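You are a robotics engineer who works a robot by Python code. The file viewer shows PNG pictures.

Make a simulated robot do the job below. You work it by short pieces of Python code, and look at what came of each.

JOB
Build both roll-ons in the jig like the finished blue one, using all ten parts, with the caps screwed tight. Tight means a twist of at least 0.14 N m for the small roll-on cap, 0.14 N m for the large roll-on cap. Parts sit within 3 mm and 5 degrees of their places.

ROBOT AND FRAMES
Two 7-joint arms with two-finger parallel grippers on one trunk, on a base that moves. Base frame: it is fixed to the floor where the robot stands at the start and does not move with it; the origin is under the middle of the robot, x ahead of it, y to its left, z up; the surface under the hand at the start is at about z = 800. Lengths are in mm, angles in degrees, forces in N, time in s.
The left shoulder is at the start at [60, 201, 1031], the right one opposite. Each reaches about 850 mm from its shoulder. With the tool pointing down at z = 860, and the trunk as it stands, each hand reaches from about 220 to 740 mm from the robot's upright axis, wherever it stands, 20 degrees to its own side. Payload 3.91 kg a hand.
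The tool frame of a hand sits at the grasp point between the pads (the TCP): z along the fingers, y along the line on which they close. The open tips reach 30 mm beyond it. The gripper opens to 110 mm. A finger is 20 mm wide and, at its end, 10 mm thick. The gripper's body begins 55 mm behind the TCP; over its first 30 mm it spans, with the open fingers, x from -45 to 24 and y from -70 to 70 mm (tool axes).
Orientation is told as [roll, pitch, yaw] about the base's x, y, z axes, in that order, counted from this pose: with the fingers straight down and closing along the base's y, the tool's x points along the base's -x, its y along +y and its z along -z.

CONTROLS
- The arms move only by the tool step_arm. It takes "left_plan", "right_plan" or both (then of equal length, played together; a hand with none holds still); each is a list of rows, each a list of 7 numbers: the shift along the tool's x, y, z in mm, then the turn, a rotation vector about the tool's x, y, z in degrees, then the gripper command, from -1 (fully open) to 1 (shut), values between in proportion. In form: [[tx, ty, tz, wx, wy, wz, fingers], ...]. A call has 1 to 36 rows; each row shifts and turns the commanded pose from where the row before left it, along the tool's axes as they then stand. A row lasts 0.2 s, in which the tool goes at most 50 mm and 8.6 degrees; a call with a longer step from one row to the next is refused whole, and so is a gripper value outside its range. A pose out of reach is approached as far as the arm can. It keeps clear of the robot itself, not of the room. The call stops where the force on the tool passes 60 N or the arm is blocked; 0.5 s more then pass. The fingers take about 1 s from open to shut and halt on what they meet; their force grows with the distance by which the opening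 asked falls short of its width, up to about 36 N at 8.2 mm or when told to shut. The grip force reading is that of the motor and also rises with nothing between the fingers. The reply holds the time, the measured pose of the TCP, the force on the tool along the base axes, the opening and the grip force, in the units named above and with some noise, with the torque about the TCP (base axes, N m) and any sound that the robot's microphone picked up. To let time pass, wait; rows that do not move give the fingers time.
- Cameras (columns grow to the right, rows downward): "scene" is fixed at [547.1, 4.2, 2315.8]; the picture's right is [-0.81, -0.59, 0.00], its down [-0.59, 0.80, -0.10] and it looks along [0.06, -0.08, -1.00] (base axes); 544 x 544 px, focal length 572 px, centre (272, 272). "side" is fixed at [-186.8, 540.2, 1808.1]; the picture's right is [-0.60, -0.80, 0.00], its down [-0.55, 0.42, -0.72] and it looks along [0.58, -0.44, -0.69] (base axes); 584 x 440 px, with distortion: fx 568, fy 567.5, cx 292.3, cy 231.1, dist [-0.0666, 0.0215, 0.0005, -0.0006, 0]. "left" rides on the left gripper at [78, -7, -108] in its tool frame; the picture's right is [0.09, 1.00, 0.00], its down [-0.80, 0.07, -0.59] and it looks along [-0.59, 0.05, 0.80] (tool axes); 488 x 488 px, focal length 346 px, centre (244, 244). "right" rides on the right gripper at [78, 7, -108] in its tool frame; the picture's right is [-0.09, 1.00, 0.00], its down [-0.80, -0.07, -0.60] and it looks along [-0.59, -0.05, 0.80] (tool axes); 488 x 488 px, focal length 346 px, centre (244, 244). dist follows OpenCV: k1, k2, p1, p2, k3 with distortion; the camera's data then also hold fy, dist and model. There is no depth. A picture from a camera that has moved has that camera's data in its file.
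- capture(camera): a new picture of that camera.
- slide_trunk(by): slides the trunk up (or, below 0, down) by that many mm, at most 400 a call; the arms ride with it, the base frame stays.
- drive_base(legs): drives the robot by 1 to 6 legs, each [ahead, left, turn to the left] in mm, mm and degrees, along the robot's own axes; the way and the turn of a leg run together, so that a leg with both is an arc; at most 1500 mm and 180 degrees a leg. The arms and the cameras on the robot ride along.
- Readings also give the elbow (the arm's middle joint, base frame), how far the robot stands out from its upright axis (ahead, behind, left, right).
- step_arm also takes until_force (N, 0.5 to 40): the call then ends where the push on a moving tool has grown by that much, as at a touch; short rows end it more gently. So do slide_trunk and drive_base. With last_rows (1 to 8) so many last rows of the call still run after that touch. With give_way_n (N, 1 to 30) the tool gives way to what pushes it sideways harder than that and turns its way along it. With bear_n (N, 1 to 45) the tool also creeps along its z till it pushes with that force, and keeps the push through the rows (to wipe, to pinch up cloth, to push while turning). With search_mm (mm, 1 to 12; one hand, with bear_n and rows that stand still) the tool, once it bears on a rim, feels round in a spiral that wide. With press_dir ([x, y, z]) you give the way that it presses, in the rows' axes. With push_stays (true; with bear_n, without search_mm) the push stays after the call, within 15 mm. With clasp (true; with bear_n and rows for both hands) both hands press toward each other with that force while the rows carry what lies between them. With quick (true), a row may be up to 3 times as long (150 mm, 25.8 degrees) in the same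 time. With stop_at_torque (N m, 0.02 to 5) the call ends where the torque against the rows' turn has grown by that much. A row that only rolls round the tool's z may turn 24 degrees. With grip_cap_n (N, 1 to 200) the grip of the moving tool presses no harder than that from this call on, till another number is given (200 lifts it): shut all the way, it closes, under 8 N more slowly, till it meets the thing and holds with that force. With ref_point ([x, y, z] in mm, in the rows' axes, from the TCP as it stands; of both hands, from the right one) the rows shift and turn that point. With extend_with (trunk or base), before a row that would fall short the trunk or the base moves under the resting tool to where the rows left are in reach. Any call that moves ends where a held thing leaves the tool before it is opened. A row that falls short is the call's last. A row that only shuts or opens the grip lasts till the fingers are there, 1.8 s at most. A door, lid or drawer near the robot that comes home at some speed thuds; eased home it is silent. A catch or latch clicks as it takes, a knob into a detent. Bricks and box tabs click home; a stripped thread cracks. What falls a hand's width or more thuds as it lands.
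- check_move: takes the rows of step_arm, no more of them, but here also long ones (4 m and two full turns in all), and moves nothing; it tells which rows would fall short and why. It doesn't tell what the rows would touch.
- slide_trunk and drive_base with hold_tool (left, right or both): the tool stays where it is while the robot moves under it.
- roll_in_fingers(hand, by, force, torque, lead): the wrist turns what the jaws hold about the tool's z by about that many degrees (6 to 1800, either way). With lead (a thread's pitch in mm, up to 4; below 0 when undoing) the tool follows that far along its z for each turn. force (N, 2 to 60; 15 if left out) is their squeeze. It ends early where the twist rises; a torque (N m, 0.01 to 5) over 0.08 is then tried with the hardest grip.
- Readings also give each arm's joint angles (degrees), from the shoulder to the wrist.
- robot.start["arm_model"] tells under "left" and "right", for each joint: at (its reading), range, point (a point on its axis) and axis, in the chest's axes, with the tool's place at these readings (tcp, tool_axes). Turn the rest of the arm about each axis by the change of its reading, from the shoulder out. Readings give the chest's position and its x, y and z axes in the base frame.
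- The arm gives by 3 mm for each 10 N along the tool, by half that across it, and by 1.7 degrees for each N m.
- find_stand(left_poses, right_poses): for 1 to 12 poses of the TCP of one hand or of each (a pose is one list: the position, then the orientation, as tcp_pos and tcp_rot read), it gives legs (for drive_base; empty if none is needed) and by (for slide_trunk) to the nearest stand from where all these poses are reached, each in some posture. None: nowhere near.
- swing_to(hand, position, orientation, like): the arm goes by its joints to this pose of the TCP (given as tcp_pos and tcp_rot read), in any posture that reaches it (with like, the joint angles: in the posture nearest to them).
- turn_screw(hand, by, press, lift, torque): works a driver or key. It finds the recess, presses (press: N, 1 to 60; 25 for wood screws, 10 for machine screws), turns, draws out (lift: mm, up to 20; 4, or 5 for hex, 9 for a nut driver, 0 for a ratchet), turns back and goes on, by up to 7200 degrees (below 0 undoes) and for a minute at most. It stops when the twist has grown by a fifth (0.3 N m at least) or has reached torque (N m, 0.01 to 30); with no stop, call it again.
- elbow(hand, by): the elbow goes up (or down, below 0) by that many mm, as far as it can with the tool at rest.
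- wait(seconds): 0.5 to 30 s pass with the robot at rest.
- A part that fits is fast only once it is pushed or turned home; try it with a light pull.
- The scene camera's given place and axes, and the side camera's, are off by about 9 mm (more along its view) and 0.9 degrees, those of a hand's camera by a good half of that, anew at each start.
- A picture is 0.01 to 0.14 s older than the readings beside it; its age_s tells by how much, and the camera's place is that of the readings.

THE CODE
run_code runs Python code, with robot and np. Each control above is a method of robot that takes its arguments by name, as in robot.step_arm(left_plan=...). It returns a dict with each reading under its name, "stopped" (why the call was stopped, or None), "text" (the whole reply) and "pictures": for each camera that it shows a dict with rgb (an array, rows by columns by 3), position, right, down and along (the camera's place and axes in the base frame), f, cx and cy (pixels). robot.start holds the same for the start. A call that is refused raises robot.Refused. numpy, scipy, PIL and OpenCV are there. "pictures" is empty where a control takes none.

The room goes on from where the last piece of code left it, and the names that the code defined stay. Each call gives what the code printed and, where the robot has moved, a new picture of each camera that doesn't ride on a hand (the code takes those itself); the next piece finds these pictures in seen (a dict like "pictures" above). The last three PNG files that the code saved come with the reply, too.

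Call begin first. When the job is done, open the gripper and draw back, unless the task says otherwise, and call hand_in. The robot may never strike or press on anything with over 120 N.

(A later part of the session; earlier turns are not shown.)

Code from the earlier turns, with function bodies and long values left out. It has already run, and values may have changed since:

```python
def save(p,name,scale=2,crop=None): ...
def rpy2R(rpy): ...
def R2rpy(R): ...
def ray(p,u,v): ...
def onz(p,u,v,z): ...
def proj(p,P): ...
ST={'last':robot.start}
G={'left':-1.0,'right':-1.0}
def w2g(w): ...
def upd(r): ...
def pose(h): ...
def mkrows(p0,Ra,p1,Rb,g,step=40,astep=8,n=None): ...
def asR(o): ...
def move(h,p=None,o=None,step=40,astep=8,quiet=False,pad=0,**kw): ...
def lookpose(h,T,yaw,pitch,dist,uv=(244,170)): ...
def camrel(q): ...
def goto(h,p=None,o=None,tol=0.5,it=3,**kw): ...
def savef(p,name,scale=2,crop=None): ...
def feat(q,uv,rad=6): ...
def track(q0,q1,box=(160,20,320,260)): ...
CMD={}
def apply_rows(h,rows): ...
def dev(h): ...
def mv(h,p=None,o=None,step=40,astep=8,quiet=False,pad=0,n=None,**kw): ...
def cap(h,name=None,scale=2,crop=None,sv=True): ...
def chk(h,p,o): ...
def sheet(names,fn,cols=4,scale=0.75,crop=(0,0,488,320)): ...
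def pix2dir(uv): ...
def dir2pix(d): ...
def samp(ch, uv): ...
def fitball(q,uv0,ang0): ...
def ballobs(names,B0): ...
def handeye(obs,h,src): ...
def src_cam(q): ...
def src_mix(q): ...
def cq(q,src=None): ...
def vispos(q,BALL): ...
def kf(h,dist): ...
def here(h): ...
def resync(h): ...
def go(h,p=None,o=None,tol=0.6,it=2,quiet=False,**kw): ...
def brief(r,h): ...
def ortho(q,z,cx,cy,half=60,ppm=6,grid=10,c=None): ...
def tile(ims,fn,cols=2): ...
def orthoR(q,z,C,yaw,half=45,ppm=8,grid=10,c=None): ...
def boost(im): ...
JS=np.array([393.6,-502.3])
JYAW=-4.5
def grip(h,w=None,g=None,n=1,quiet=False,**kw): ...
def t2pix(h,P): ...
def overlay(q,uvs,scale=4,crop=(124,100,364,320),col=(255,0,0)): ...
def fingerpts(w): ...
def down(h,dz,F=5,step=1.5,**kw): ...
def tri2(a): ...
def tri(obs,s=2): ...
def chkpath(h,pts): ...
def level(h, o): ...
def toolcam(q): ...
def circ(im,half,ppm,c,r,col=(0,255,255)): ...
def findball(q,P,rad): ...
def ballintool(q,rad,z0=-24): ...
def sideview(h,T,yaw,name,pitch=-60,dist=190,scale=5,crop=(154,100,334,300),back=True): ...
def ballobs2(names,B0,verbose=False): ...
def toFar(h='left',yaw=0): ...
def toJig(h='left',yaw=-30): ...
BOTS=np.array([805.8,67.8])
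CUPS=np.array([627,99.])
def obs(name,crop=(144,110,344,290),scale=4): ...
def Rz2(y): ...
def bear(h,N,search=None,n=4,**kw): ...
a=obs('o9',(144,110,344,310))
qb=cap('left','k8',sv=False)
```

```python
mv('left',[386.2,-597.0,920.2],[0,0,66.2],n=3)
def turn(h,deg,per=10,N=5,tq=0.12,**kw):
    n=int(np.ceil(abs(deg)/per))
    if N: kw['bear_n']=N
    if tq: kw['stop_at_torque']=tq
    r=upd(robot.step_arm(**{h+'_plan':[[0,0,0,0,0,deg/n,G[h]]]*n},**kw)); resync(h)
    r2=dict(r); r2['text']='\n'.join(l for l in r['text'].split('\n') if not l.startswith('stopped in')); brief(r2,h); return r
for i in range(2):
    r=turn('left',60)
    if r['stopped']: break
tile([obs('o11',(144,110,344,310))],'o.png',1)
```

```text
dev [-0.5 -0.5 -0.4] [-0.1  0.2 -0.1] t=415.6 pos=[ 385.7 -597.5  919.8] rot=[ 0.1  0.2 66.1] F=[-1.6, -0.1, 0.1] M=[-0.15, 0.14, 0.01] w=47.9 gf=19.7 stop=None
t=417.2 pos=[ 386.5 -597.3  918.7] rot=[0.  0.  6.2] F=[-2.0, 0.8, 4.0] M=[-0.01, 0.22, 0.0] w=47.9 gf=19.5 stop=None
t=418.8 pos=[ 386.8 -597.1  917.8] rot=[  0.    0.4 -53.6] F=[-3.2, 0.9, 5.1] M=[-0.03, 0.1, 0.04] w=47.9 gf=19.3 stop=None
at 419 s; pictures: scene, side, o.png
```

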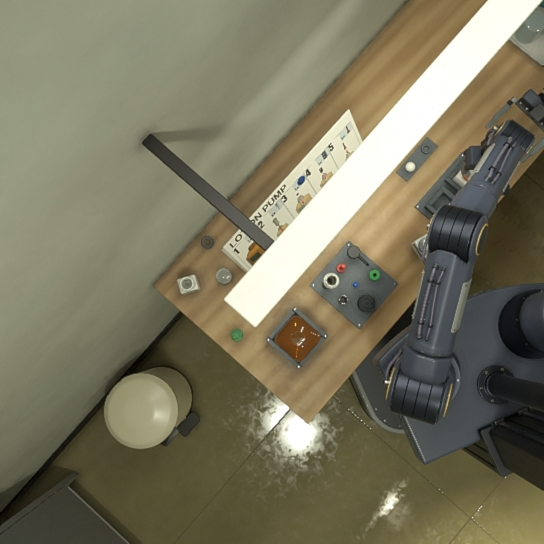

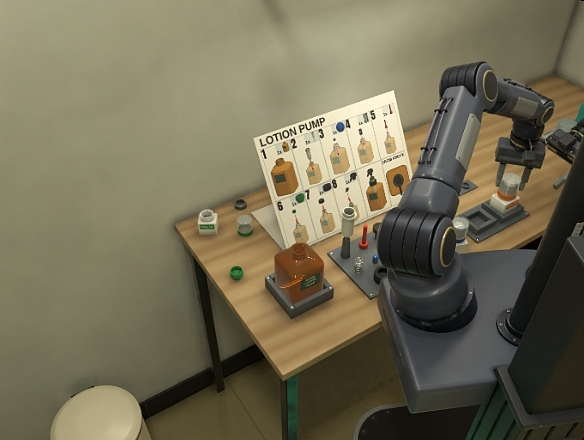

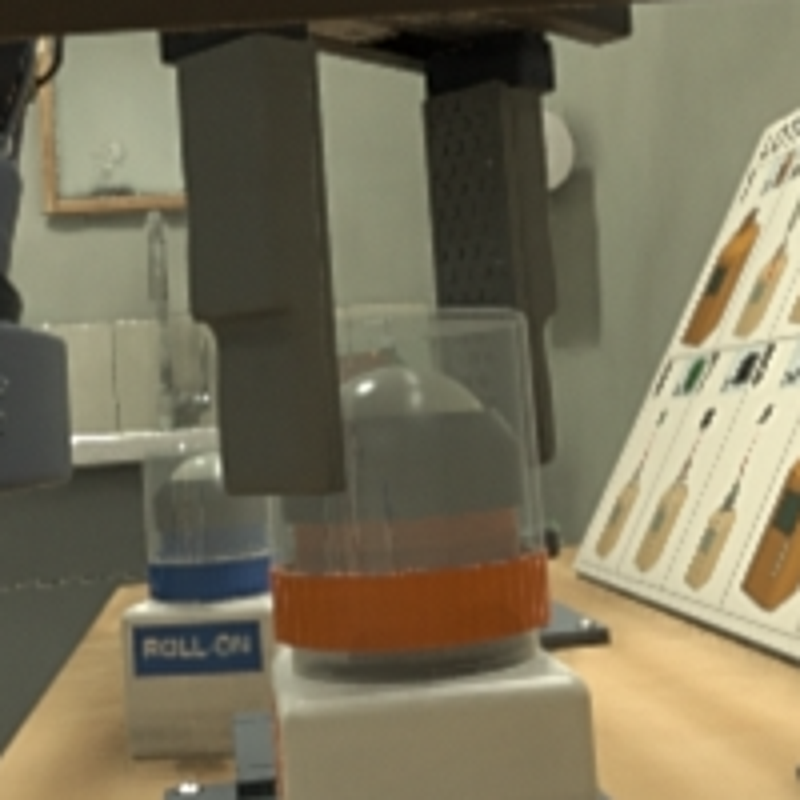

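```python
mv('left',CMD['left'][0]+[-0.5,0.1,0],[0,0,-53.6],quiet=True)
for i in range(4):
    r=turn('left',48,per=8)
    if r['stopped']: break
print([l for l in r['text'].split('\n') if 'allow' in l],r['left_joint angles'])
tile([obs('o12',(144,110,344,310))],'o.png',1)
```

```text
t=421.2 pos=[ 386.9 -597.   917.7] rot=[  -0.1   -0.4 -102. ] F=[-2.1, -0.7, 4.6] M=[0.09, 0.17, 0.04] w=47.9 gf=19.2 stop=None
t=423.0 pos=[ 386.6 -596.9  917.2] rot=[   0.3   -0.1 -150.1] F=[-1.8, -0.9, 3.7] M=[0.1, 0.2, 0.05] w=47.9 gf=19.5 stop=None
t=424.8 pos=[ 385.6 -596.1  916.9] rot=[ -0.1   0.3 162.2] F=[-1.1, -0.5, 4.0] M=[0.05, 0.21, 0.03] w=47.9 gf=20.0 stop=None
t=426.6 pos=[ 386.1 -595.9  916.4] rot=[  0.1   0.3 114.1] F=[-2.8, -0.2, 2.8] M=[0.07, 0.18, 0.03] w=47.9 gf=19.5 stop=None
["left joints allow a turn about the tool's z of: [30.0, -360.0]"] [-26.2, 82.2, 37.8, 59.4, -57.8, 71.2, -144.6]
at 427 s; pictures: scene, side, o.png
```

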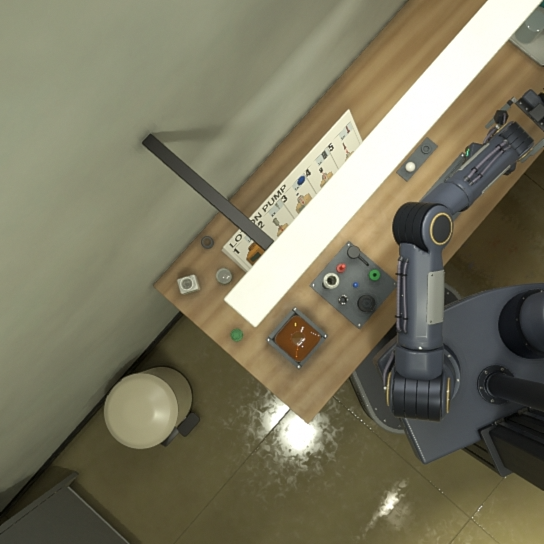

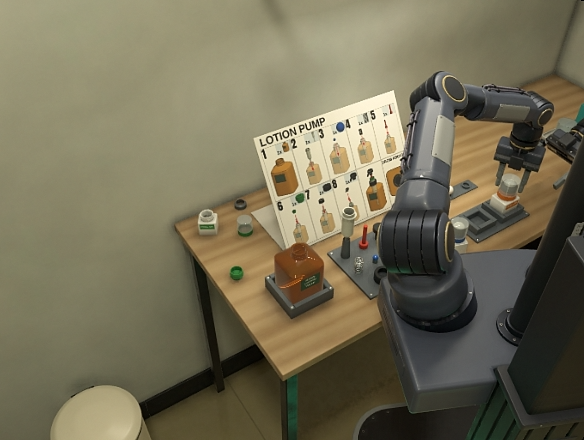

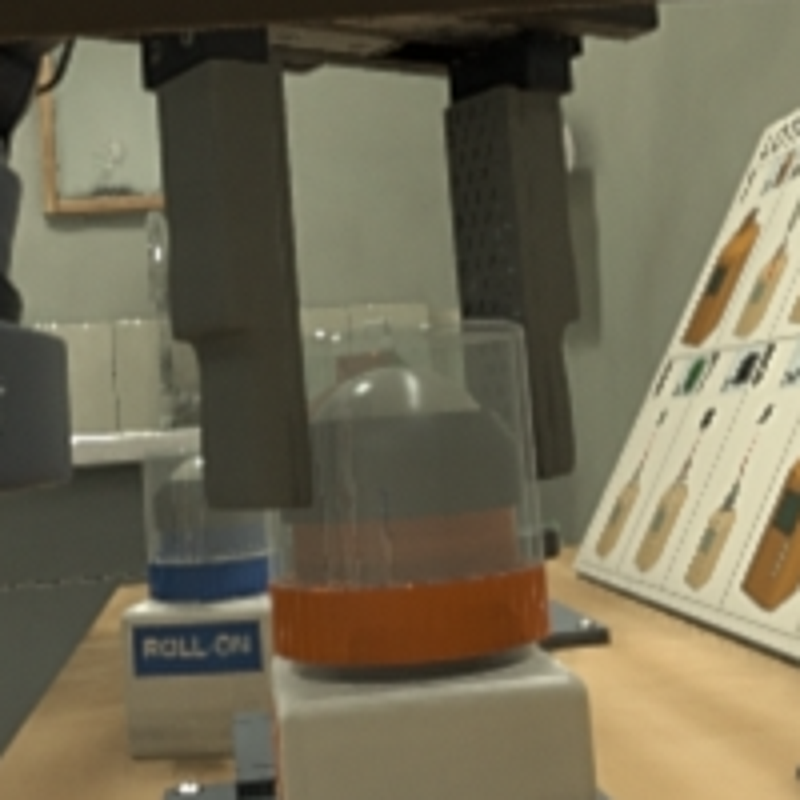

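```python
def rewind(h,C,z,deg,w):
    grip(h,w,quiet=True)
    y=R2rpy(CMD[h][1])[2]
    n=int(np.ceil(abs(deg)/120))
    for k in range(1,n+1): go(h,[*C,z],[0,0,y+deg*k/n],it=0,quiet=True,astep=8)
    level(h,[0,0,y+deg]); go(h,[*C,z],it=4,tol=0.45)
rewind('left',[385.8,-596.6],917,240,62)
grip('left',g=1,grip_cap_n=25)
for i in range(5):
    r=turn('left',36,per=4,N=4,tq=0.12)
    if r['stopped']: break
tile([obs('o13',(144,110,344,310))],'o.png',1)
```

```text
est [ 385.4 -596.7  917.2] t=435.9 pos=[ 385.2 -596.8  917.4] rot=[ 0.1  0.1 -6. ] F=[-0.2, 0.4, 0.6] M=[0.03, 0.0, 0.02] w=61.8 gf=0.2 stop=None
t=437.0 pos=[ 385.7 -596.1  918.1] rot=[ 0.   0.7 -5.9] F=[-0.4, -0.8, -0.3] M=[-0.03, 0.04, 0.04] w=47.9 gf=22.9 stop=None
t=439.2 pos=[ 385.2 -596.3  917.7] rot=[ -0.2   0.3 -41.8] F=[-1.8, 1.5, 4.0] M=[0.2, 0.1, -0.01] w=47.9 gf=22.2 stop=None
t=441.4 pos=[ 386.  -596.2  916.9] rot=[ -0.4   0.3 -77.6] F=[-0.4, -0.6, 3.5] M=[0.17, -0.08, 0.01] w=47.9 gf=22.8 stop=None
t=443.7 pos=[ 386.  -596.1  916.5] rot=[  -0.3    0.1 -113.9] F=[0.8, 0.7, 4.7] M=[0.27, -0.12, 0.01] w=47.9 gf=22.4 stop=None
t=445.9 pos=[ 386.8 -596.8  916.7] rot=[  -0.1    0.1 -149.8] F=[0.4, -0.2, 4.9] M=[0.16, -0.19, 0.07] w=47.9 gf=22.7 stop=None
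t=448.1 pos=[ 387.2 -597.3  916.4] rot=[  0.    0.  174.2] F=[0.9, 0.6, 4.3] M=[-0.03, -0.24, 0.03] w=47.9 gf=22.2 stop=None
at 448 s; pictures: scene, side, o.png
```

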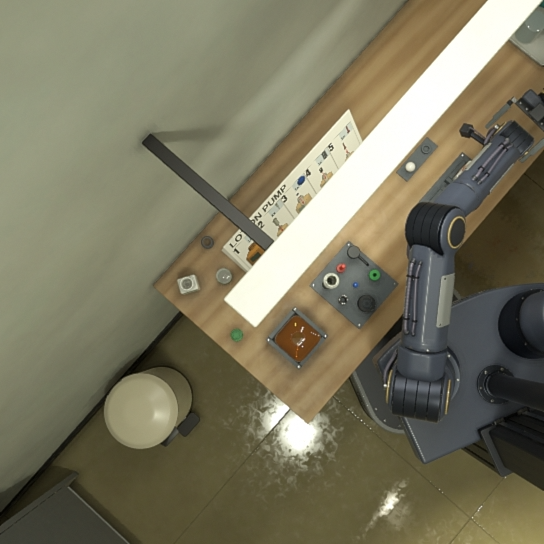

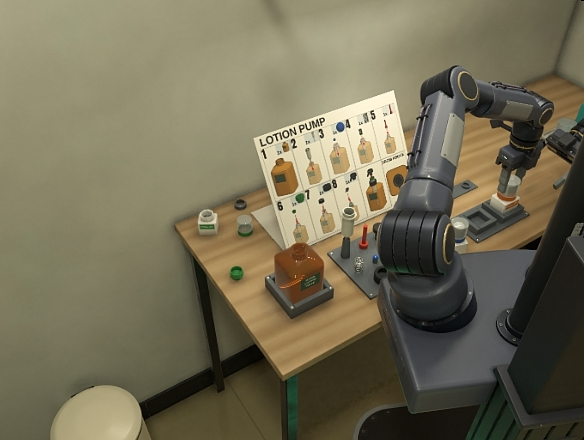

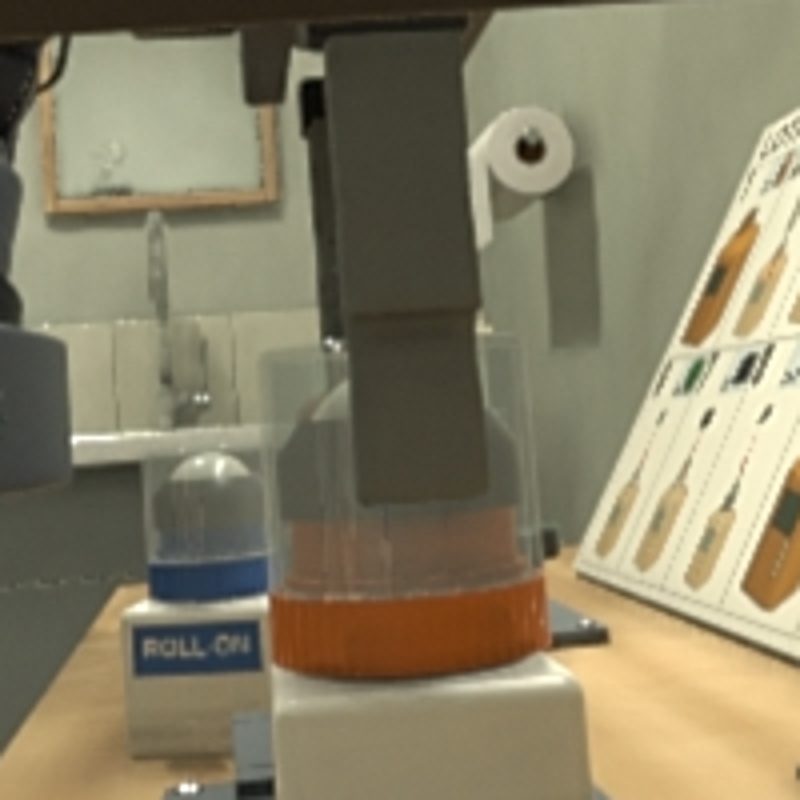

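```python
for i in range(4):
    r=turn('left',18,per=2,N=3,tq=0.12)
    if r['stopped']: break
print([l for l in r['text'].split('\n') if 'allow' in l],r['left_joint angles'])
tile([obs('o14',(144,110,344,310))],'o.png',1)
```

```text
t=450.2 pos=[ 386.9 -596.9  916.2] rot=[  0.3   0.1 156.3] F=[1.2, -1.1, 2.6] M=[-0.01, -0.13, -0.04] w=47.9 gf=22.8 stop=None
t=453.2 pos=[ 385.5 -596.5  915.5] rot=[  0.    0.2 141.2] F=[0.0, -0.2, 1.0] M=[-0.05, -0.01, -0.04] w=47.9 gf=22.7 stop=stopped in row 9 (left hand): the torque grew by the amount asked; the commanded pose is now the measured one
["left joints allow a turn about the tool's z of: [50.0, -330.0]"] [-28.7, 80.4, 31.9, 59.2, -51.7, 68.8, -119.6]
at 453 s; pictures: scene, side, o.png
```

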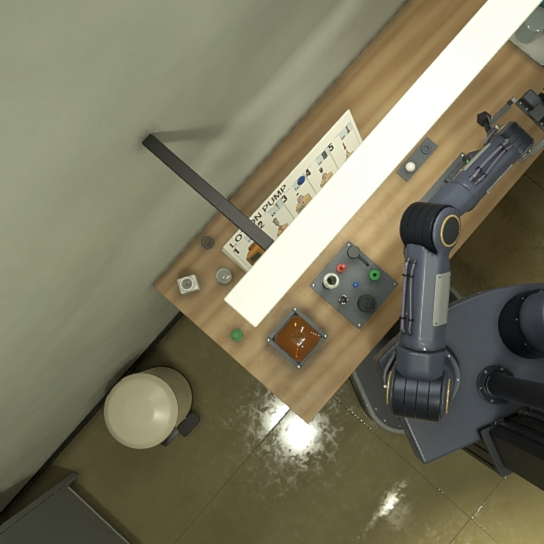

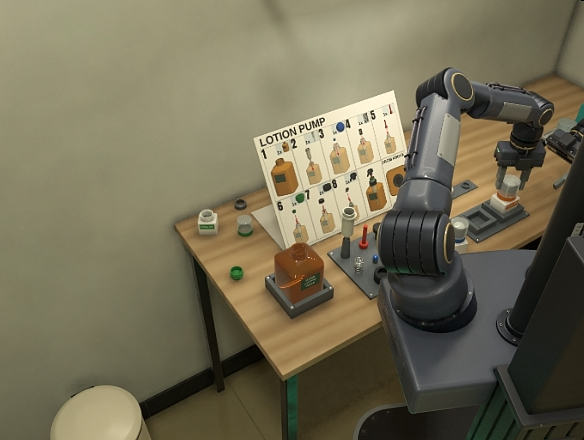

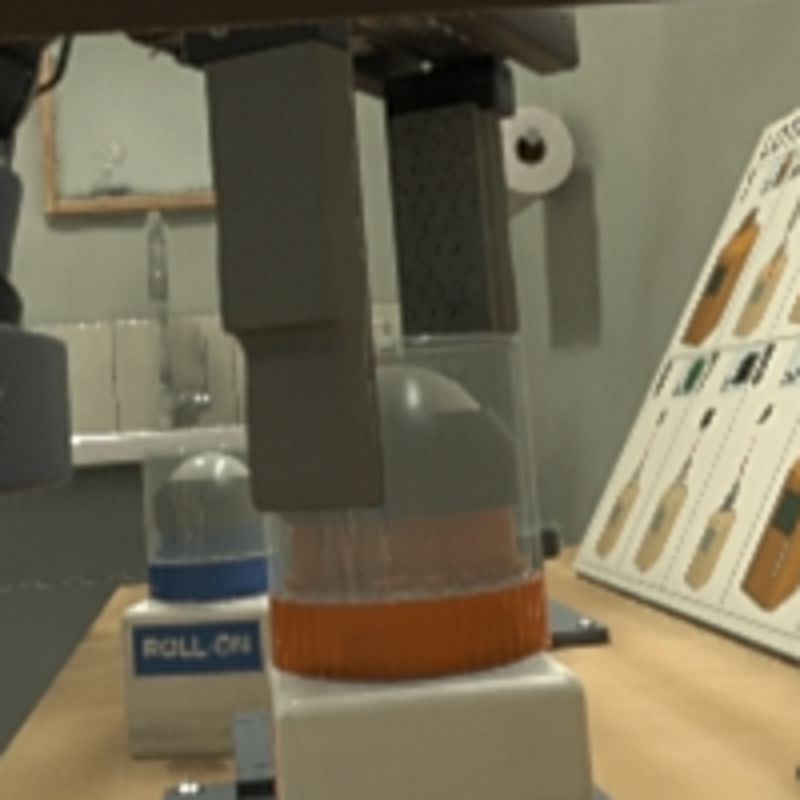

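```python
def meas(h,n=3,s=0.5):
    Ms=[];Fs=[];ys=[]
    for i in range(n):
        r=upd(robot.wait(seconds=s)); Ms.append(r[h+'_moment']);Fs.append(r[h+'_contact_force']);ys.append(r[h+'_tcp_rot'][2])
    return np.mean(Ms,0),np.std(Ms,0),np.mean(Fs,0),np.mean(ys)
print(meas('left',5))
def tighten(h,target=0.21,step=0.7,nmax=14):
    for i in range(nmax):
        rows=[[0,0,0,0,0,step,G[h]]]
        r=upd(robot.step_arm(**{h+'_plan':rows})); apply_rows(h,rows)
        ex=[l for l in r['text'].split('\n') if 'heard' in l]
        M,sd,Fm,y=meas(h,3); print(i,'now',r[h+'_moment'][2],'M',M,'sd',sd[2].round(3),'F',Fm,'yaw',round(y,2),ex)
        if M[2]>=target or ex: break
tighten('left')
```

```text
(array([0.01, 0.02, 0.  ]), array([0.02, 0.01, 0.01]), array([-0.8 ,  0.32,  0.08]), np.float64(141.26))
0 now 0.08 M [-0.06 -0.05  0.07] sd 0.016 F [ 0.6  -0.83 -0.57] yaw 140.4 []
1 now 0.18 M [-0.04  0.02  0.14] sd 0.024 F [-0.83  0.    0.03] yaw 140.1 []
2 now 0.16 M [-0.16  0.04  0.15] sd 0.012 F [-0.5  -1.87 -0.3 ] yaw 139.33 []
3 now 0.2 M [-0.16  0.01  0.18] sd 0.022 F [-0.4 -1.8  0. ] yaw 138.63 []
4 now 0.18 M [-0.1   0.03  0.17] sd 0.008 F [-0.57 -2.    0.23] yaw 137.77 []
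5 now 0.16 M [-0.16 -0.01  0.19] sd 0.009 F [-0.37 -1.53 -0.03] yaw 137.0 []
6 now 0.18 M [-0.07 -0.11  0.13] sd 0.012 F [ 1.87 -0.93  1.53] yaw 136.4 []
7 now 0.17 M [-0.13 -0.01  0.18] sd 0.016 F [-0.57 -1.9  -0.6 ] yaw 135.63 []
8 now 0.2 M [-0.08 -0.11  0.19] sd 0.009 F [ 1.47 -0.63  0.07] yaw 135.0 []
9 now 0.22 M [-0.16 -0.2   0.21] sd 0.016 F [ 2.   -1.9  -0.03] yaw 134.4 []
at 476 s; pictures: scene, side
```

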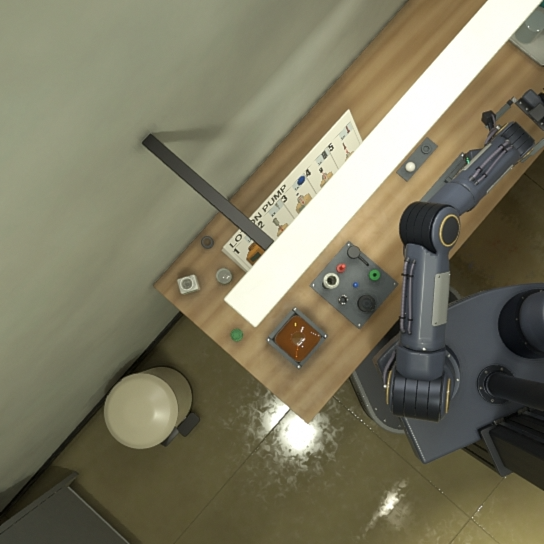

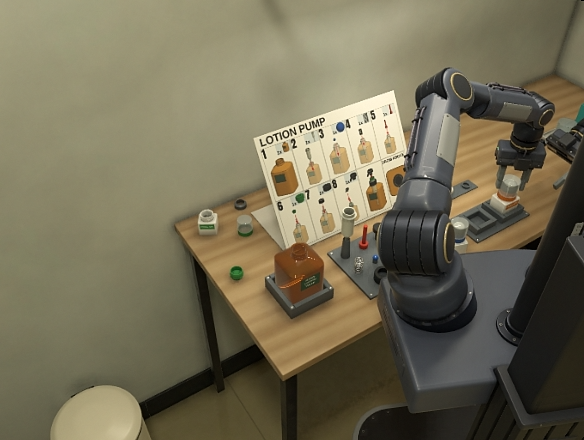

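```python
tighten('left',target=0.235,step=1.0,nmax=5)
print(meas('left',6))
```

```text
0 now 0.24 M [-0.01  0.14  0.19] sd 0.012 F [-1.33 -0.47  0.2 ] yaw 133.3 []
1 now 0.23 M [-0.08  0.08  0.21] sd 0.021 F [-1.23 -0.77  0.3 ] yaw 132.57 []
2 now 0.25 M [-0.1   0.17  0.22] sd 0.024 F [-2.3  -0.6  -0.17] yaw 131.5 []
3 now 0.24 M [-0.02  0.09  0.2 ] sd 0.012 F [-1.6  -0.6   0.13] yaw 130.4 []
4 now 0.27 M [-0.02  0.1   0.25] sd 0.0 F [-1.53 -0.03  0.27] yaw 129.4 []
(array([-0.03,  0.11,  0.24]), array([0.01, 0.02, 0.01]), array([-1.8 , -0.03,  0.23]), np.float64(129.38333333333333))
at 489 s; pictures: scene, side
```

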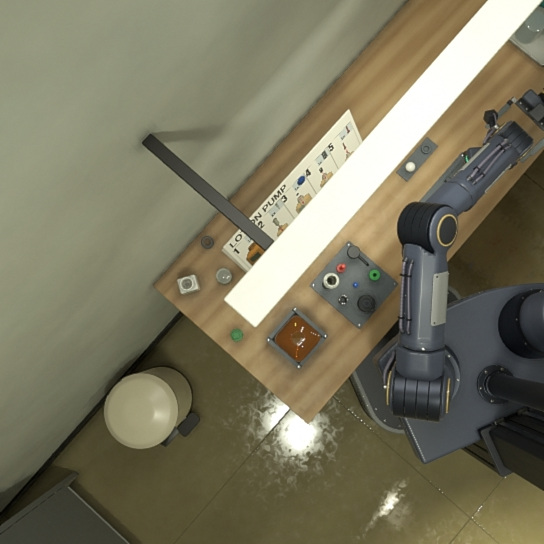

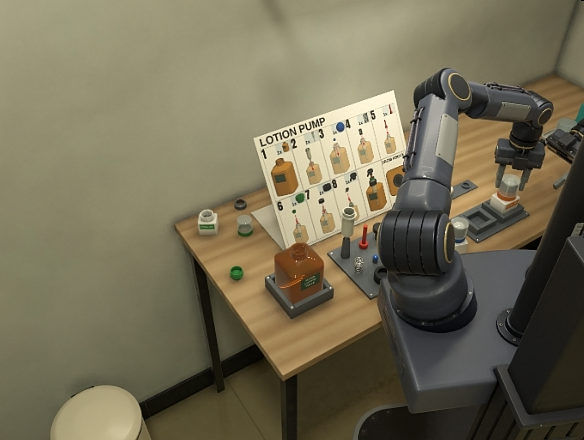

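```python
grip('left',66)
resync('left')
go('left',here('left')+[0,0,65],it=0,step=15,quiet=True)
a=obs('o15',(144,110,344,310))
y=R2rpy(CMD['left'][1])[2]
for k in (1,2): go('left',[400+15*k,-590+40*k,1000+12*k],[0,0,y+105*k],it=0,quiet=True)
print(ST['last']['left_joint angles'],ST['last']['left_tcp_rot'])
toFar()
BYAW=54.0-90
go('left',[BOTS[0]-5,BOTS[1]+5,950],[0,0,BYAW],it=0,quiet=True); level('left',[0,0,BYAW])
go('left',[*BOTS,915],it=2,step=20); qa=cap('left','bs1',sv=False)
tile([a,orthoR(qa,843,BOTS,BYAW,40,9,5),circ(orthoR(qa,856,BOTS,BYAW,40,9,5),40,9,[0,0],16.5)],'o.png',3)
```

```text
t=490.8 pos=[ 386.1 -596.2  916.1] rot=[  0.    0.1 129. ] F=[-0.4, -0.5, -0.3] M=[0.02, 0.01, -0.01] w=65.7 gf=0.1 stop=None
[-42.1, 54.1, -3.8, 77.4, -14.0, 62.0, 56.4] [-0.1, -0.1, -21.2]
[383.5, -215.6, 1383.1] [350.7, -44.1, 1444.6] [303.8, 50.3, 1443.7] [402.1, 23.3, 1415.2] 
est [806.   68.3 915.2] t=507.8 pos=[806.   68.4 915.2] rot=[  0.1  -0.1 -35.8] F=[-0.3, 1.0, 0.4] M=[-0.03, 0.01, 0.02] w=65.7 gf=0.0 stop=None
at 508 s; pictures: scene, side
```

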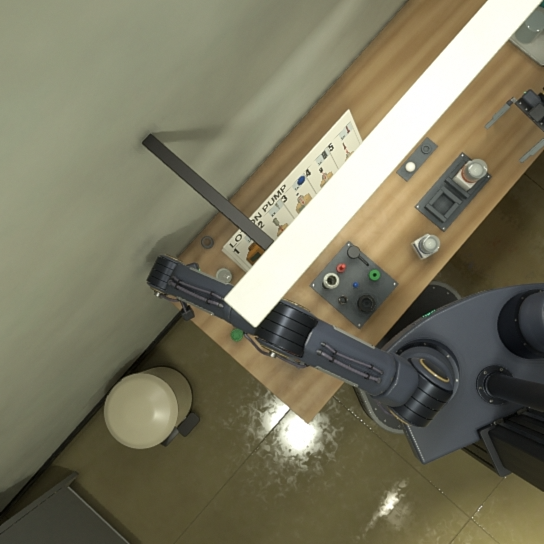

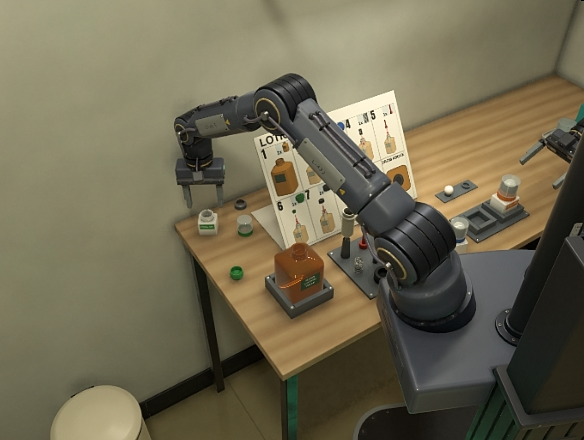

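```python
tile([a],'o1.png',1)
tile([orthoR(qa,843,BOTS,BYAW,40,8,5),circ(orthoR(qa,856,BOTS,BYAW,40,8,5),40,8,[0,0],16.5)],'o.png',2)
```

```text
at 508 s; pictures: o1.png, o.png
```

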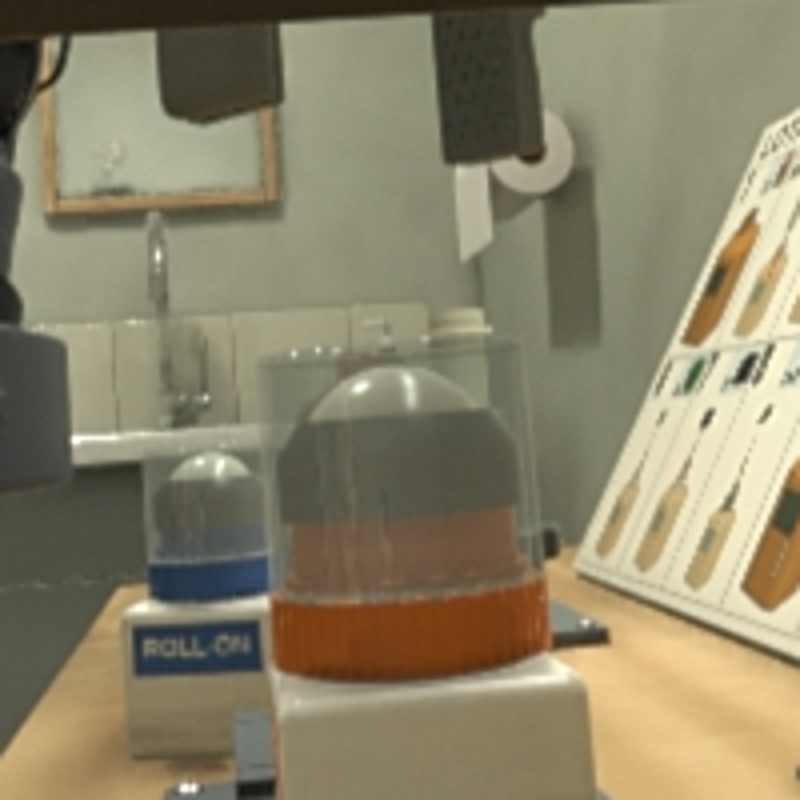

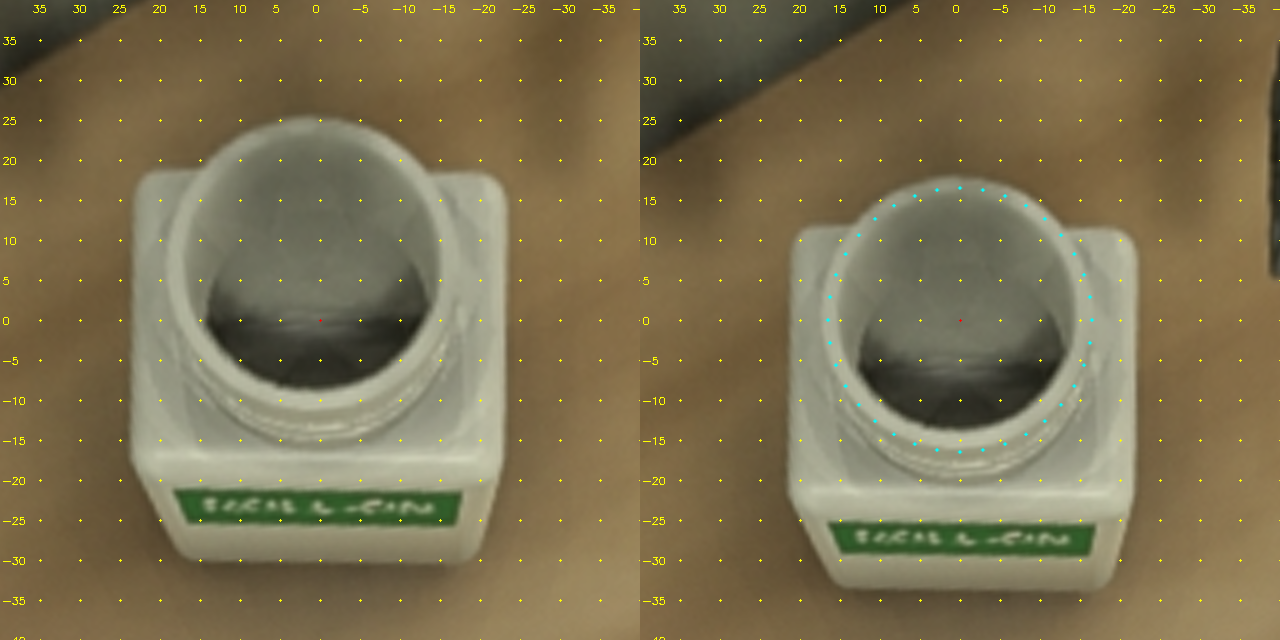

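```python
BOTS=BOTS+Rz2(BYAW)@np.array([0.3,0]); BYAW=-36.7
grip('left',60,quiet=True)
go('left',[*BOTS,890],[0,0,BYAW],it=1,step=12,quiet=True)
r=down('left',30,F=5,step=4)
go('left',[*BOTS,857],it=4,tol=0.45)
grip('left',g=1,grip_cap_n=25); zg=pose('left')[0][2]
go('left',here('left')+[-3,0,40],step=10,it=0)
q=cap('left','bs2',sv=False)
tile([orthoR(q,842-zg,[0,0],0,35,8,5,c=toolcam(q)),circ(orthoR(q,857-zg,[0,0],0,35,8,5,c=toolcam(q)),35,8,[0,0],16.5),orthoR(q,801-zg,[0,0],0,35,8,5,c=toolcam(q))],'o.png',3)
```

```text
t=512.4 pos=[805.6  67.3 857.8] rot=[ -0.2  -0.1 -36.7] F=[0.0, 0.2, -0.3] M=[0.01, -0.02, -0.03] w=59.8 gf=0.0 stop=None
est [805.8  67.5 856.6] t=514.9 pos=[805.6  67.4 856.4] rot=[ -0.1  -0.1 -36.7] F=[-0.1, -0.4, 0.1] M=[0.01, -0.01, -0.01] w=59.8 gf=0.1 stop=None
t=516.5 pos=[805.8  68.9 857.4] rot=[ -0.2   0.1 -36.6] F=[0.2, -0.4, 0.0] M=[-0.04, 0.0, -0.02] w=46.7 gf=23.9 stop=None
est [802.5  68.  897.4] t=517.9 pos=[802.5  68.1 897.5] rot=[ -0.2   0.1 -36.6] F=[-0.3, 0.2, 0.4] M=[-0.02, 0.01, -0.01] w=46.7 gf=24.0 stop=None
at 518 s; pictures: scene, side, o.png
```

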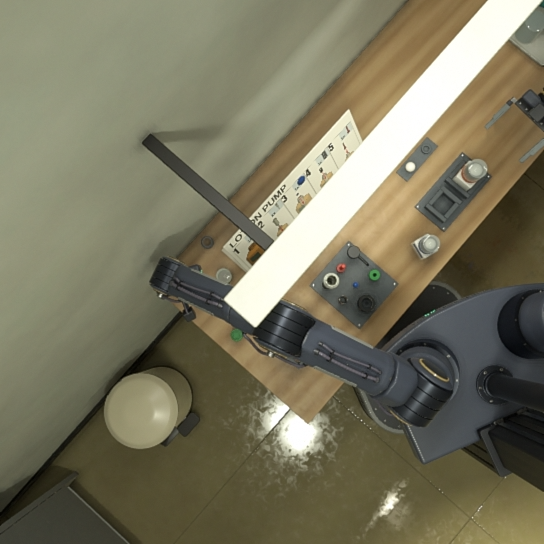

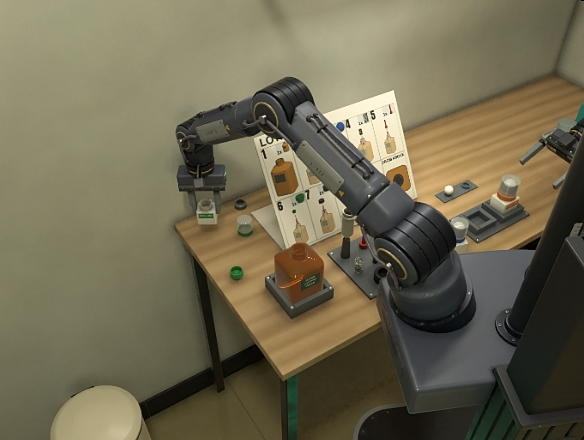

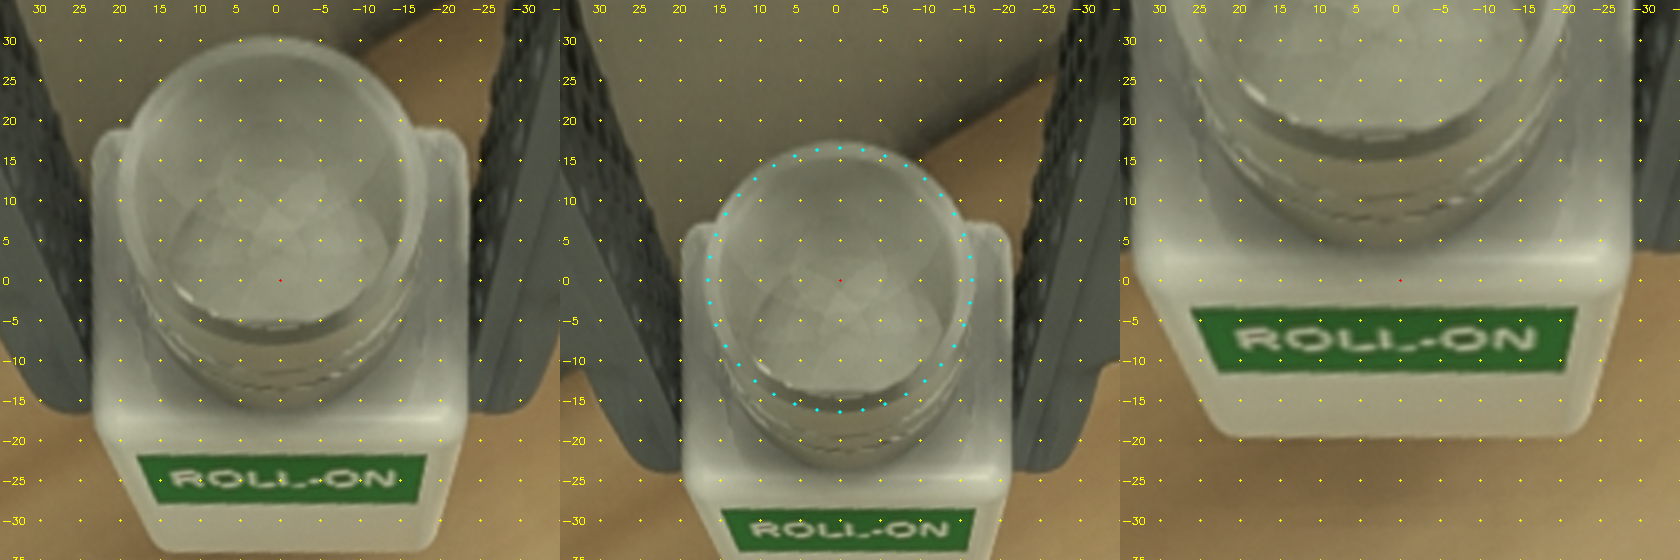

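```python
go('left',[770,80,1000],[0,0,-20],it=0,quiet=True,step=30)
toJig(yaw=-5)
go('left',[JS[0]+35,JS[1]+2,990],[0,0,JYAW],it=0,quiet=True); level('left',[0,0,JYAW])
qa=cap('left','bs3',sv=False)
go('left',[*JS,940],it=1,step=20,quiet=True)
go('left',[*JS,888],it=4,tol=0.45,step=10)
qb=cap('left','bs4',sv=False)
tile([boost(orthoR(qa,826.5,JS,JYAW,40,8,5)),orthoR(qb,826.5,JS,JYAW,40,8,5)],'o.png',2)
```

```text
est [ 392.7 -502.1  887.1] t=533.8 pos=[ 392.  -502.   886.5] rot=[ 0.1 -0.3 -4.6] F=[0.2, -0.6, 0.4] M=[-0.01, -0.01, -0.02] w=46.7 gf=23.8 stop=None
at 534 s; pictures: scene, side, o.png
```

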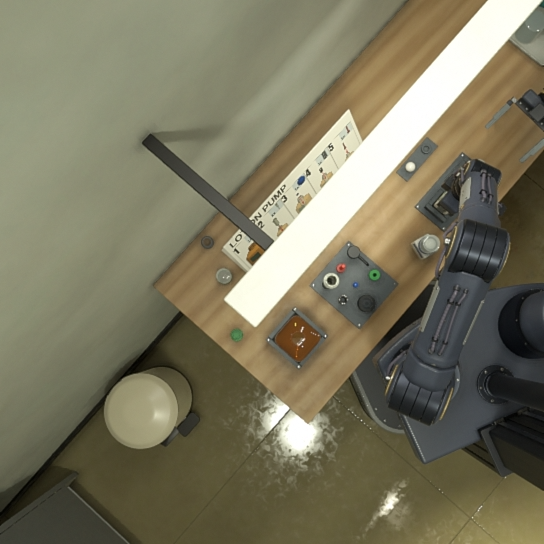

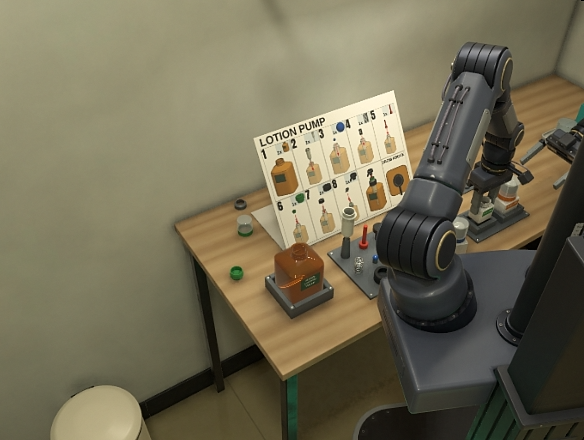

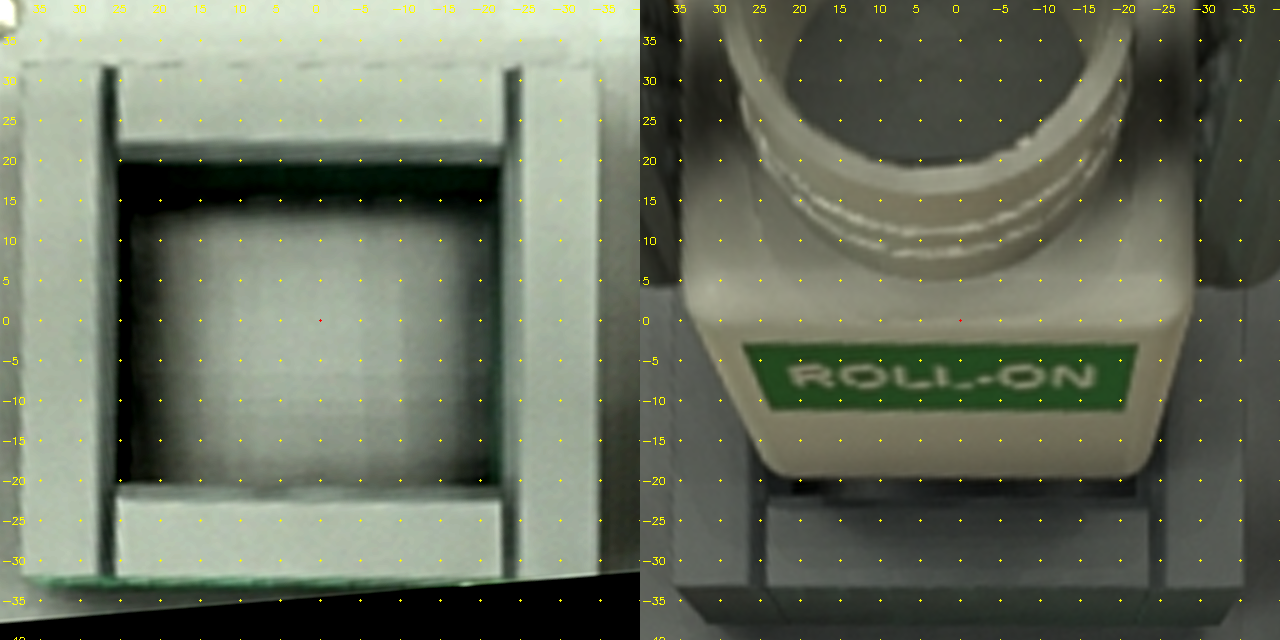

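```python
mv('left',CMD['left'][0]+[0.5,0,0],quiet=True)
r=down('left',28,F=6,step=1.2)
qb=cap('left','bs5',3,(94,30,394,320))
```

```text
t=539.5 pos=[ 393.9 -502.1  863.3] rot=[ 0.2 -0.4 -4.8] F=[0.5, 0.7, -0.2] M=[0.04, 0.01, 0.01] w=46.7 gf=23.2 stop=stopped in row 24 (left
at 540 s; pictures: scene, side, bs5.png
```

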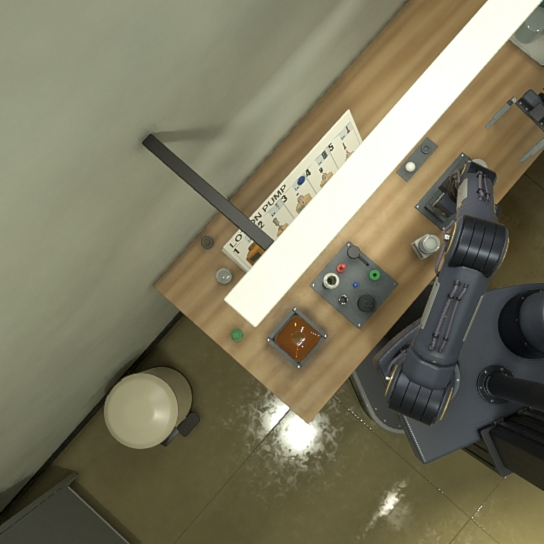

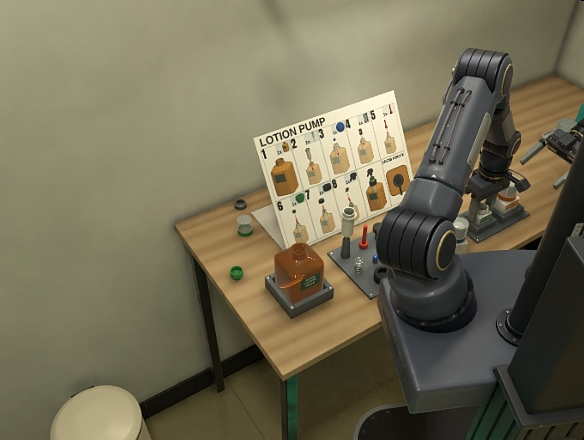

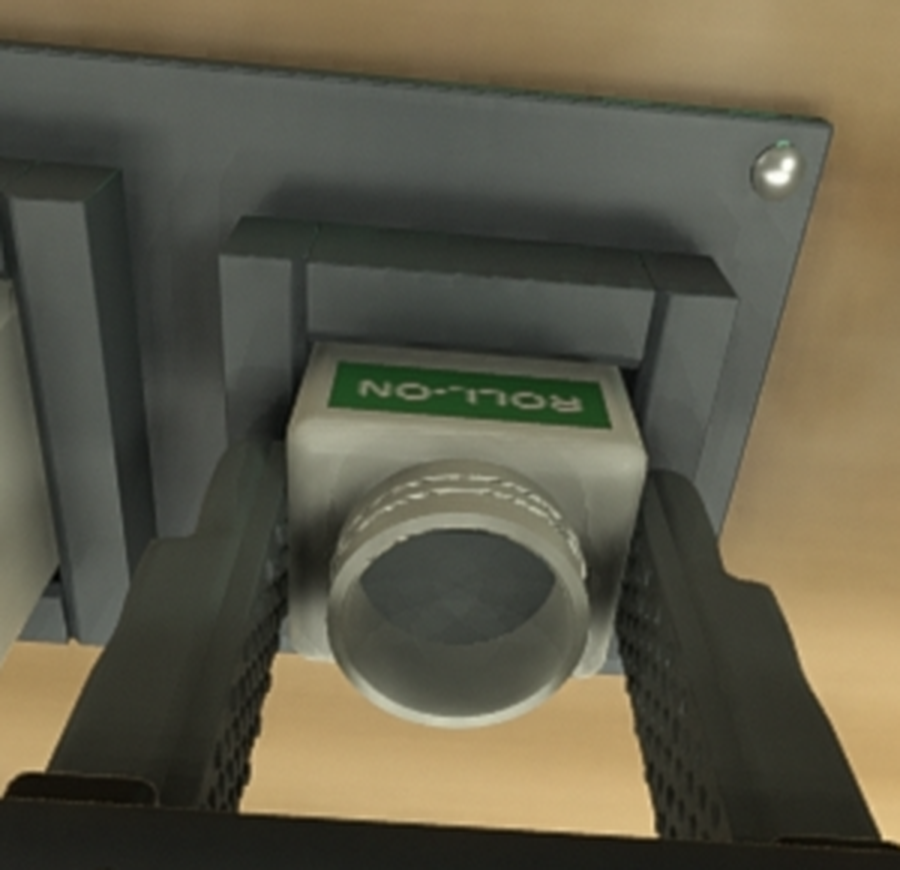

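```python
grip('left',58)
go('left',here('left')+[0,0,80],it=0,step=15,quiet=True)
qa=cap('left','ns1',sv=False)
go('left',[JS[0],JS[1]-15,975],[0,0,-90],it=0,quiet=True)
qb=cap('left','ns2',sv=False)
toFar()
go('left',[*CUPS,930],[0,0,-20],it=0,quiet=True); grip('left',48,quiet=True); level('left',[0,0,-20])
go('left',[*CUPS,875],it=2,step=15); qc=cap('left','cs1',sv=False)
tile([circ(orthoR(x,863,JS,0,25,11,5),25,11,[0,0],16.6) for x in (qa,qb)]+[circ(orthoR(qc,822,CUPS,0,25,11,5),25,11,[0,0],14.8)],'o.png',3)
```

```text
t=540.4 pos=[ 393.6 -502.1  862.7] rot=[ 0.3 -0.4 -4.8] F=[-0.3, 0.6, -0.5] M=[0.02, -0.03, -0.03] w=57.8 gf=0.1 stop=None
[387.5, -208.2, 1380.1] [355.1, -41.3, 1445.9] [300.9, 54.2, 1443.0] [400.3, 23.9, 1416.1] 
est [626.7  98.6 874.5] t=557.0 pos=[626.5  98.3 874.2] rot=[ -0.3  -0.1 -19.9] F=[0.7, -0.2, -0.7] M=[0.01, 0.01, 0.01] w=48.1 gf=0.1 stop=None
at 557 s; pictures: scene, side, o.png
```

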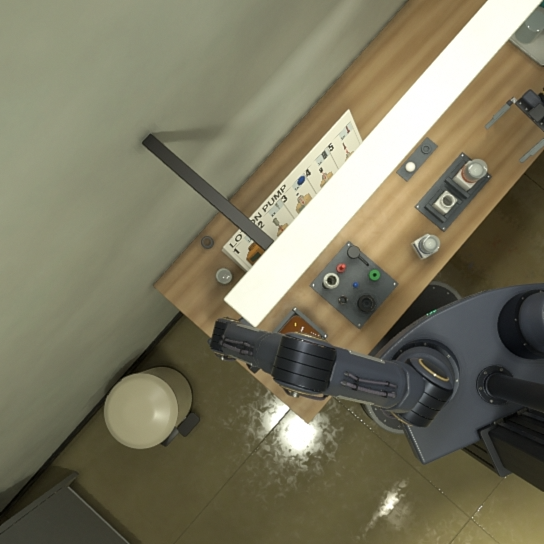

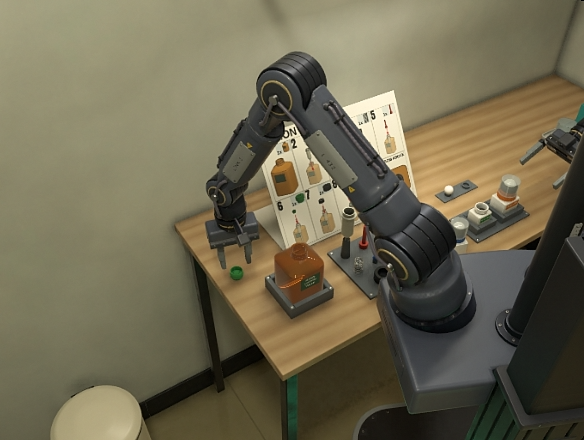

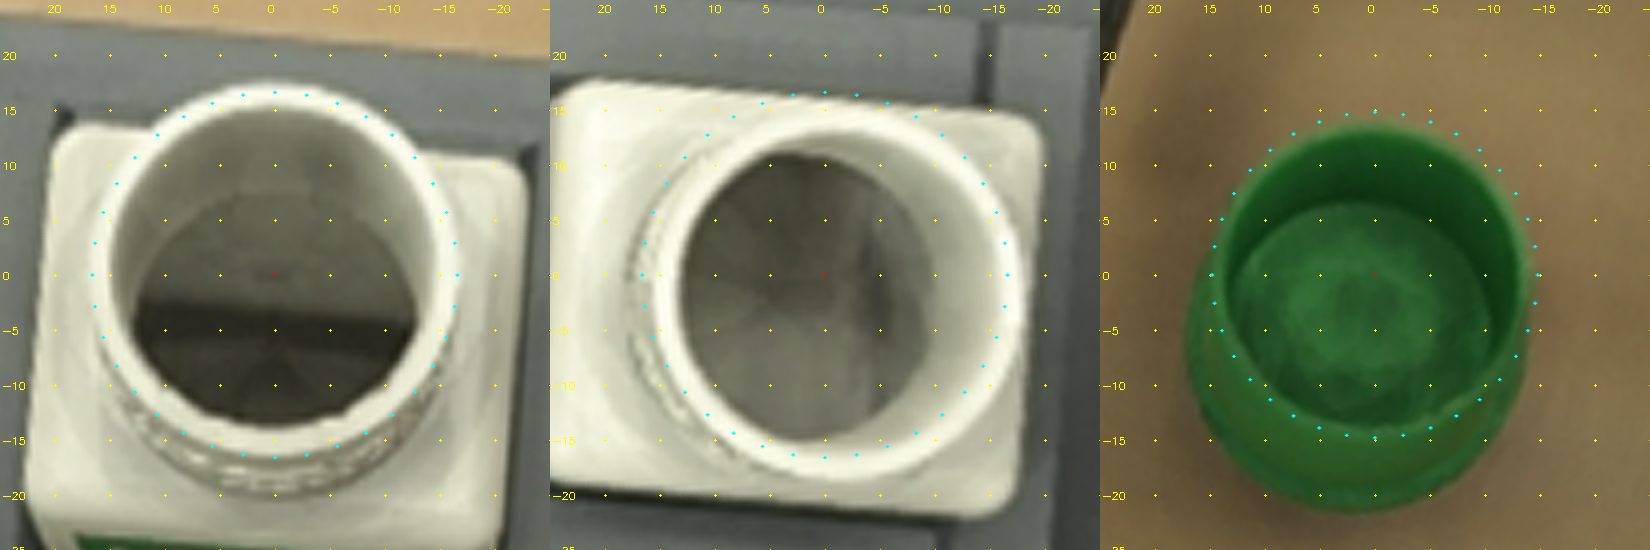

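```python
NS=np.array([393.2,-502.6]);CUPS=np.array([626.7,99.2])
go('left',[*CUPS,842],it=4,tol=0.45,step=8)
grip('left',g=1,grip_cap_n=28); zg=pose('left')[0][2]
go('left',here('left')+[0,0,45],step=10,it=0)
q=cap('left','cs2',sv=False)
tile([overlay(q,[],3,(124,110,364,300)),circ(orthoR(q,822-zg,[0,0],0,25,11,5,c=toolcam(q)),25,11,[0,0],14.6)],'o.png',2)
```

```text
est [626.4  99.3 841.9] t=559.6 pos=[626.2  99.3 841.9] rot=[ -0.3   0.  -19.9] F=[0.2, 0.0, -0.1] M=[0.0, -0.01, 0.01] w=48.1 gf=0.1 stop=None
t=560.8 pos=[626.5 100.1 842.1] rot=[ -0.2   0.3 -20. ] F=[-0.2, -0.3, 2.5] M=[-0.01, -0.01, -0.01] w=28.6 gf=25.8 stop=None
est [626.4 100.6 886.4] t=562.3 pos=[626.4 100.9 886.3] rot=[ -0.2   0.3 -20. ] F=[0.1, -0.2, 0.3] M=[0.01, 0.01, 0.01] w=28.6 gf=24.5 stop=None
at 562 s; pictures: scene, side, o.png
```

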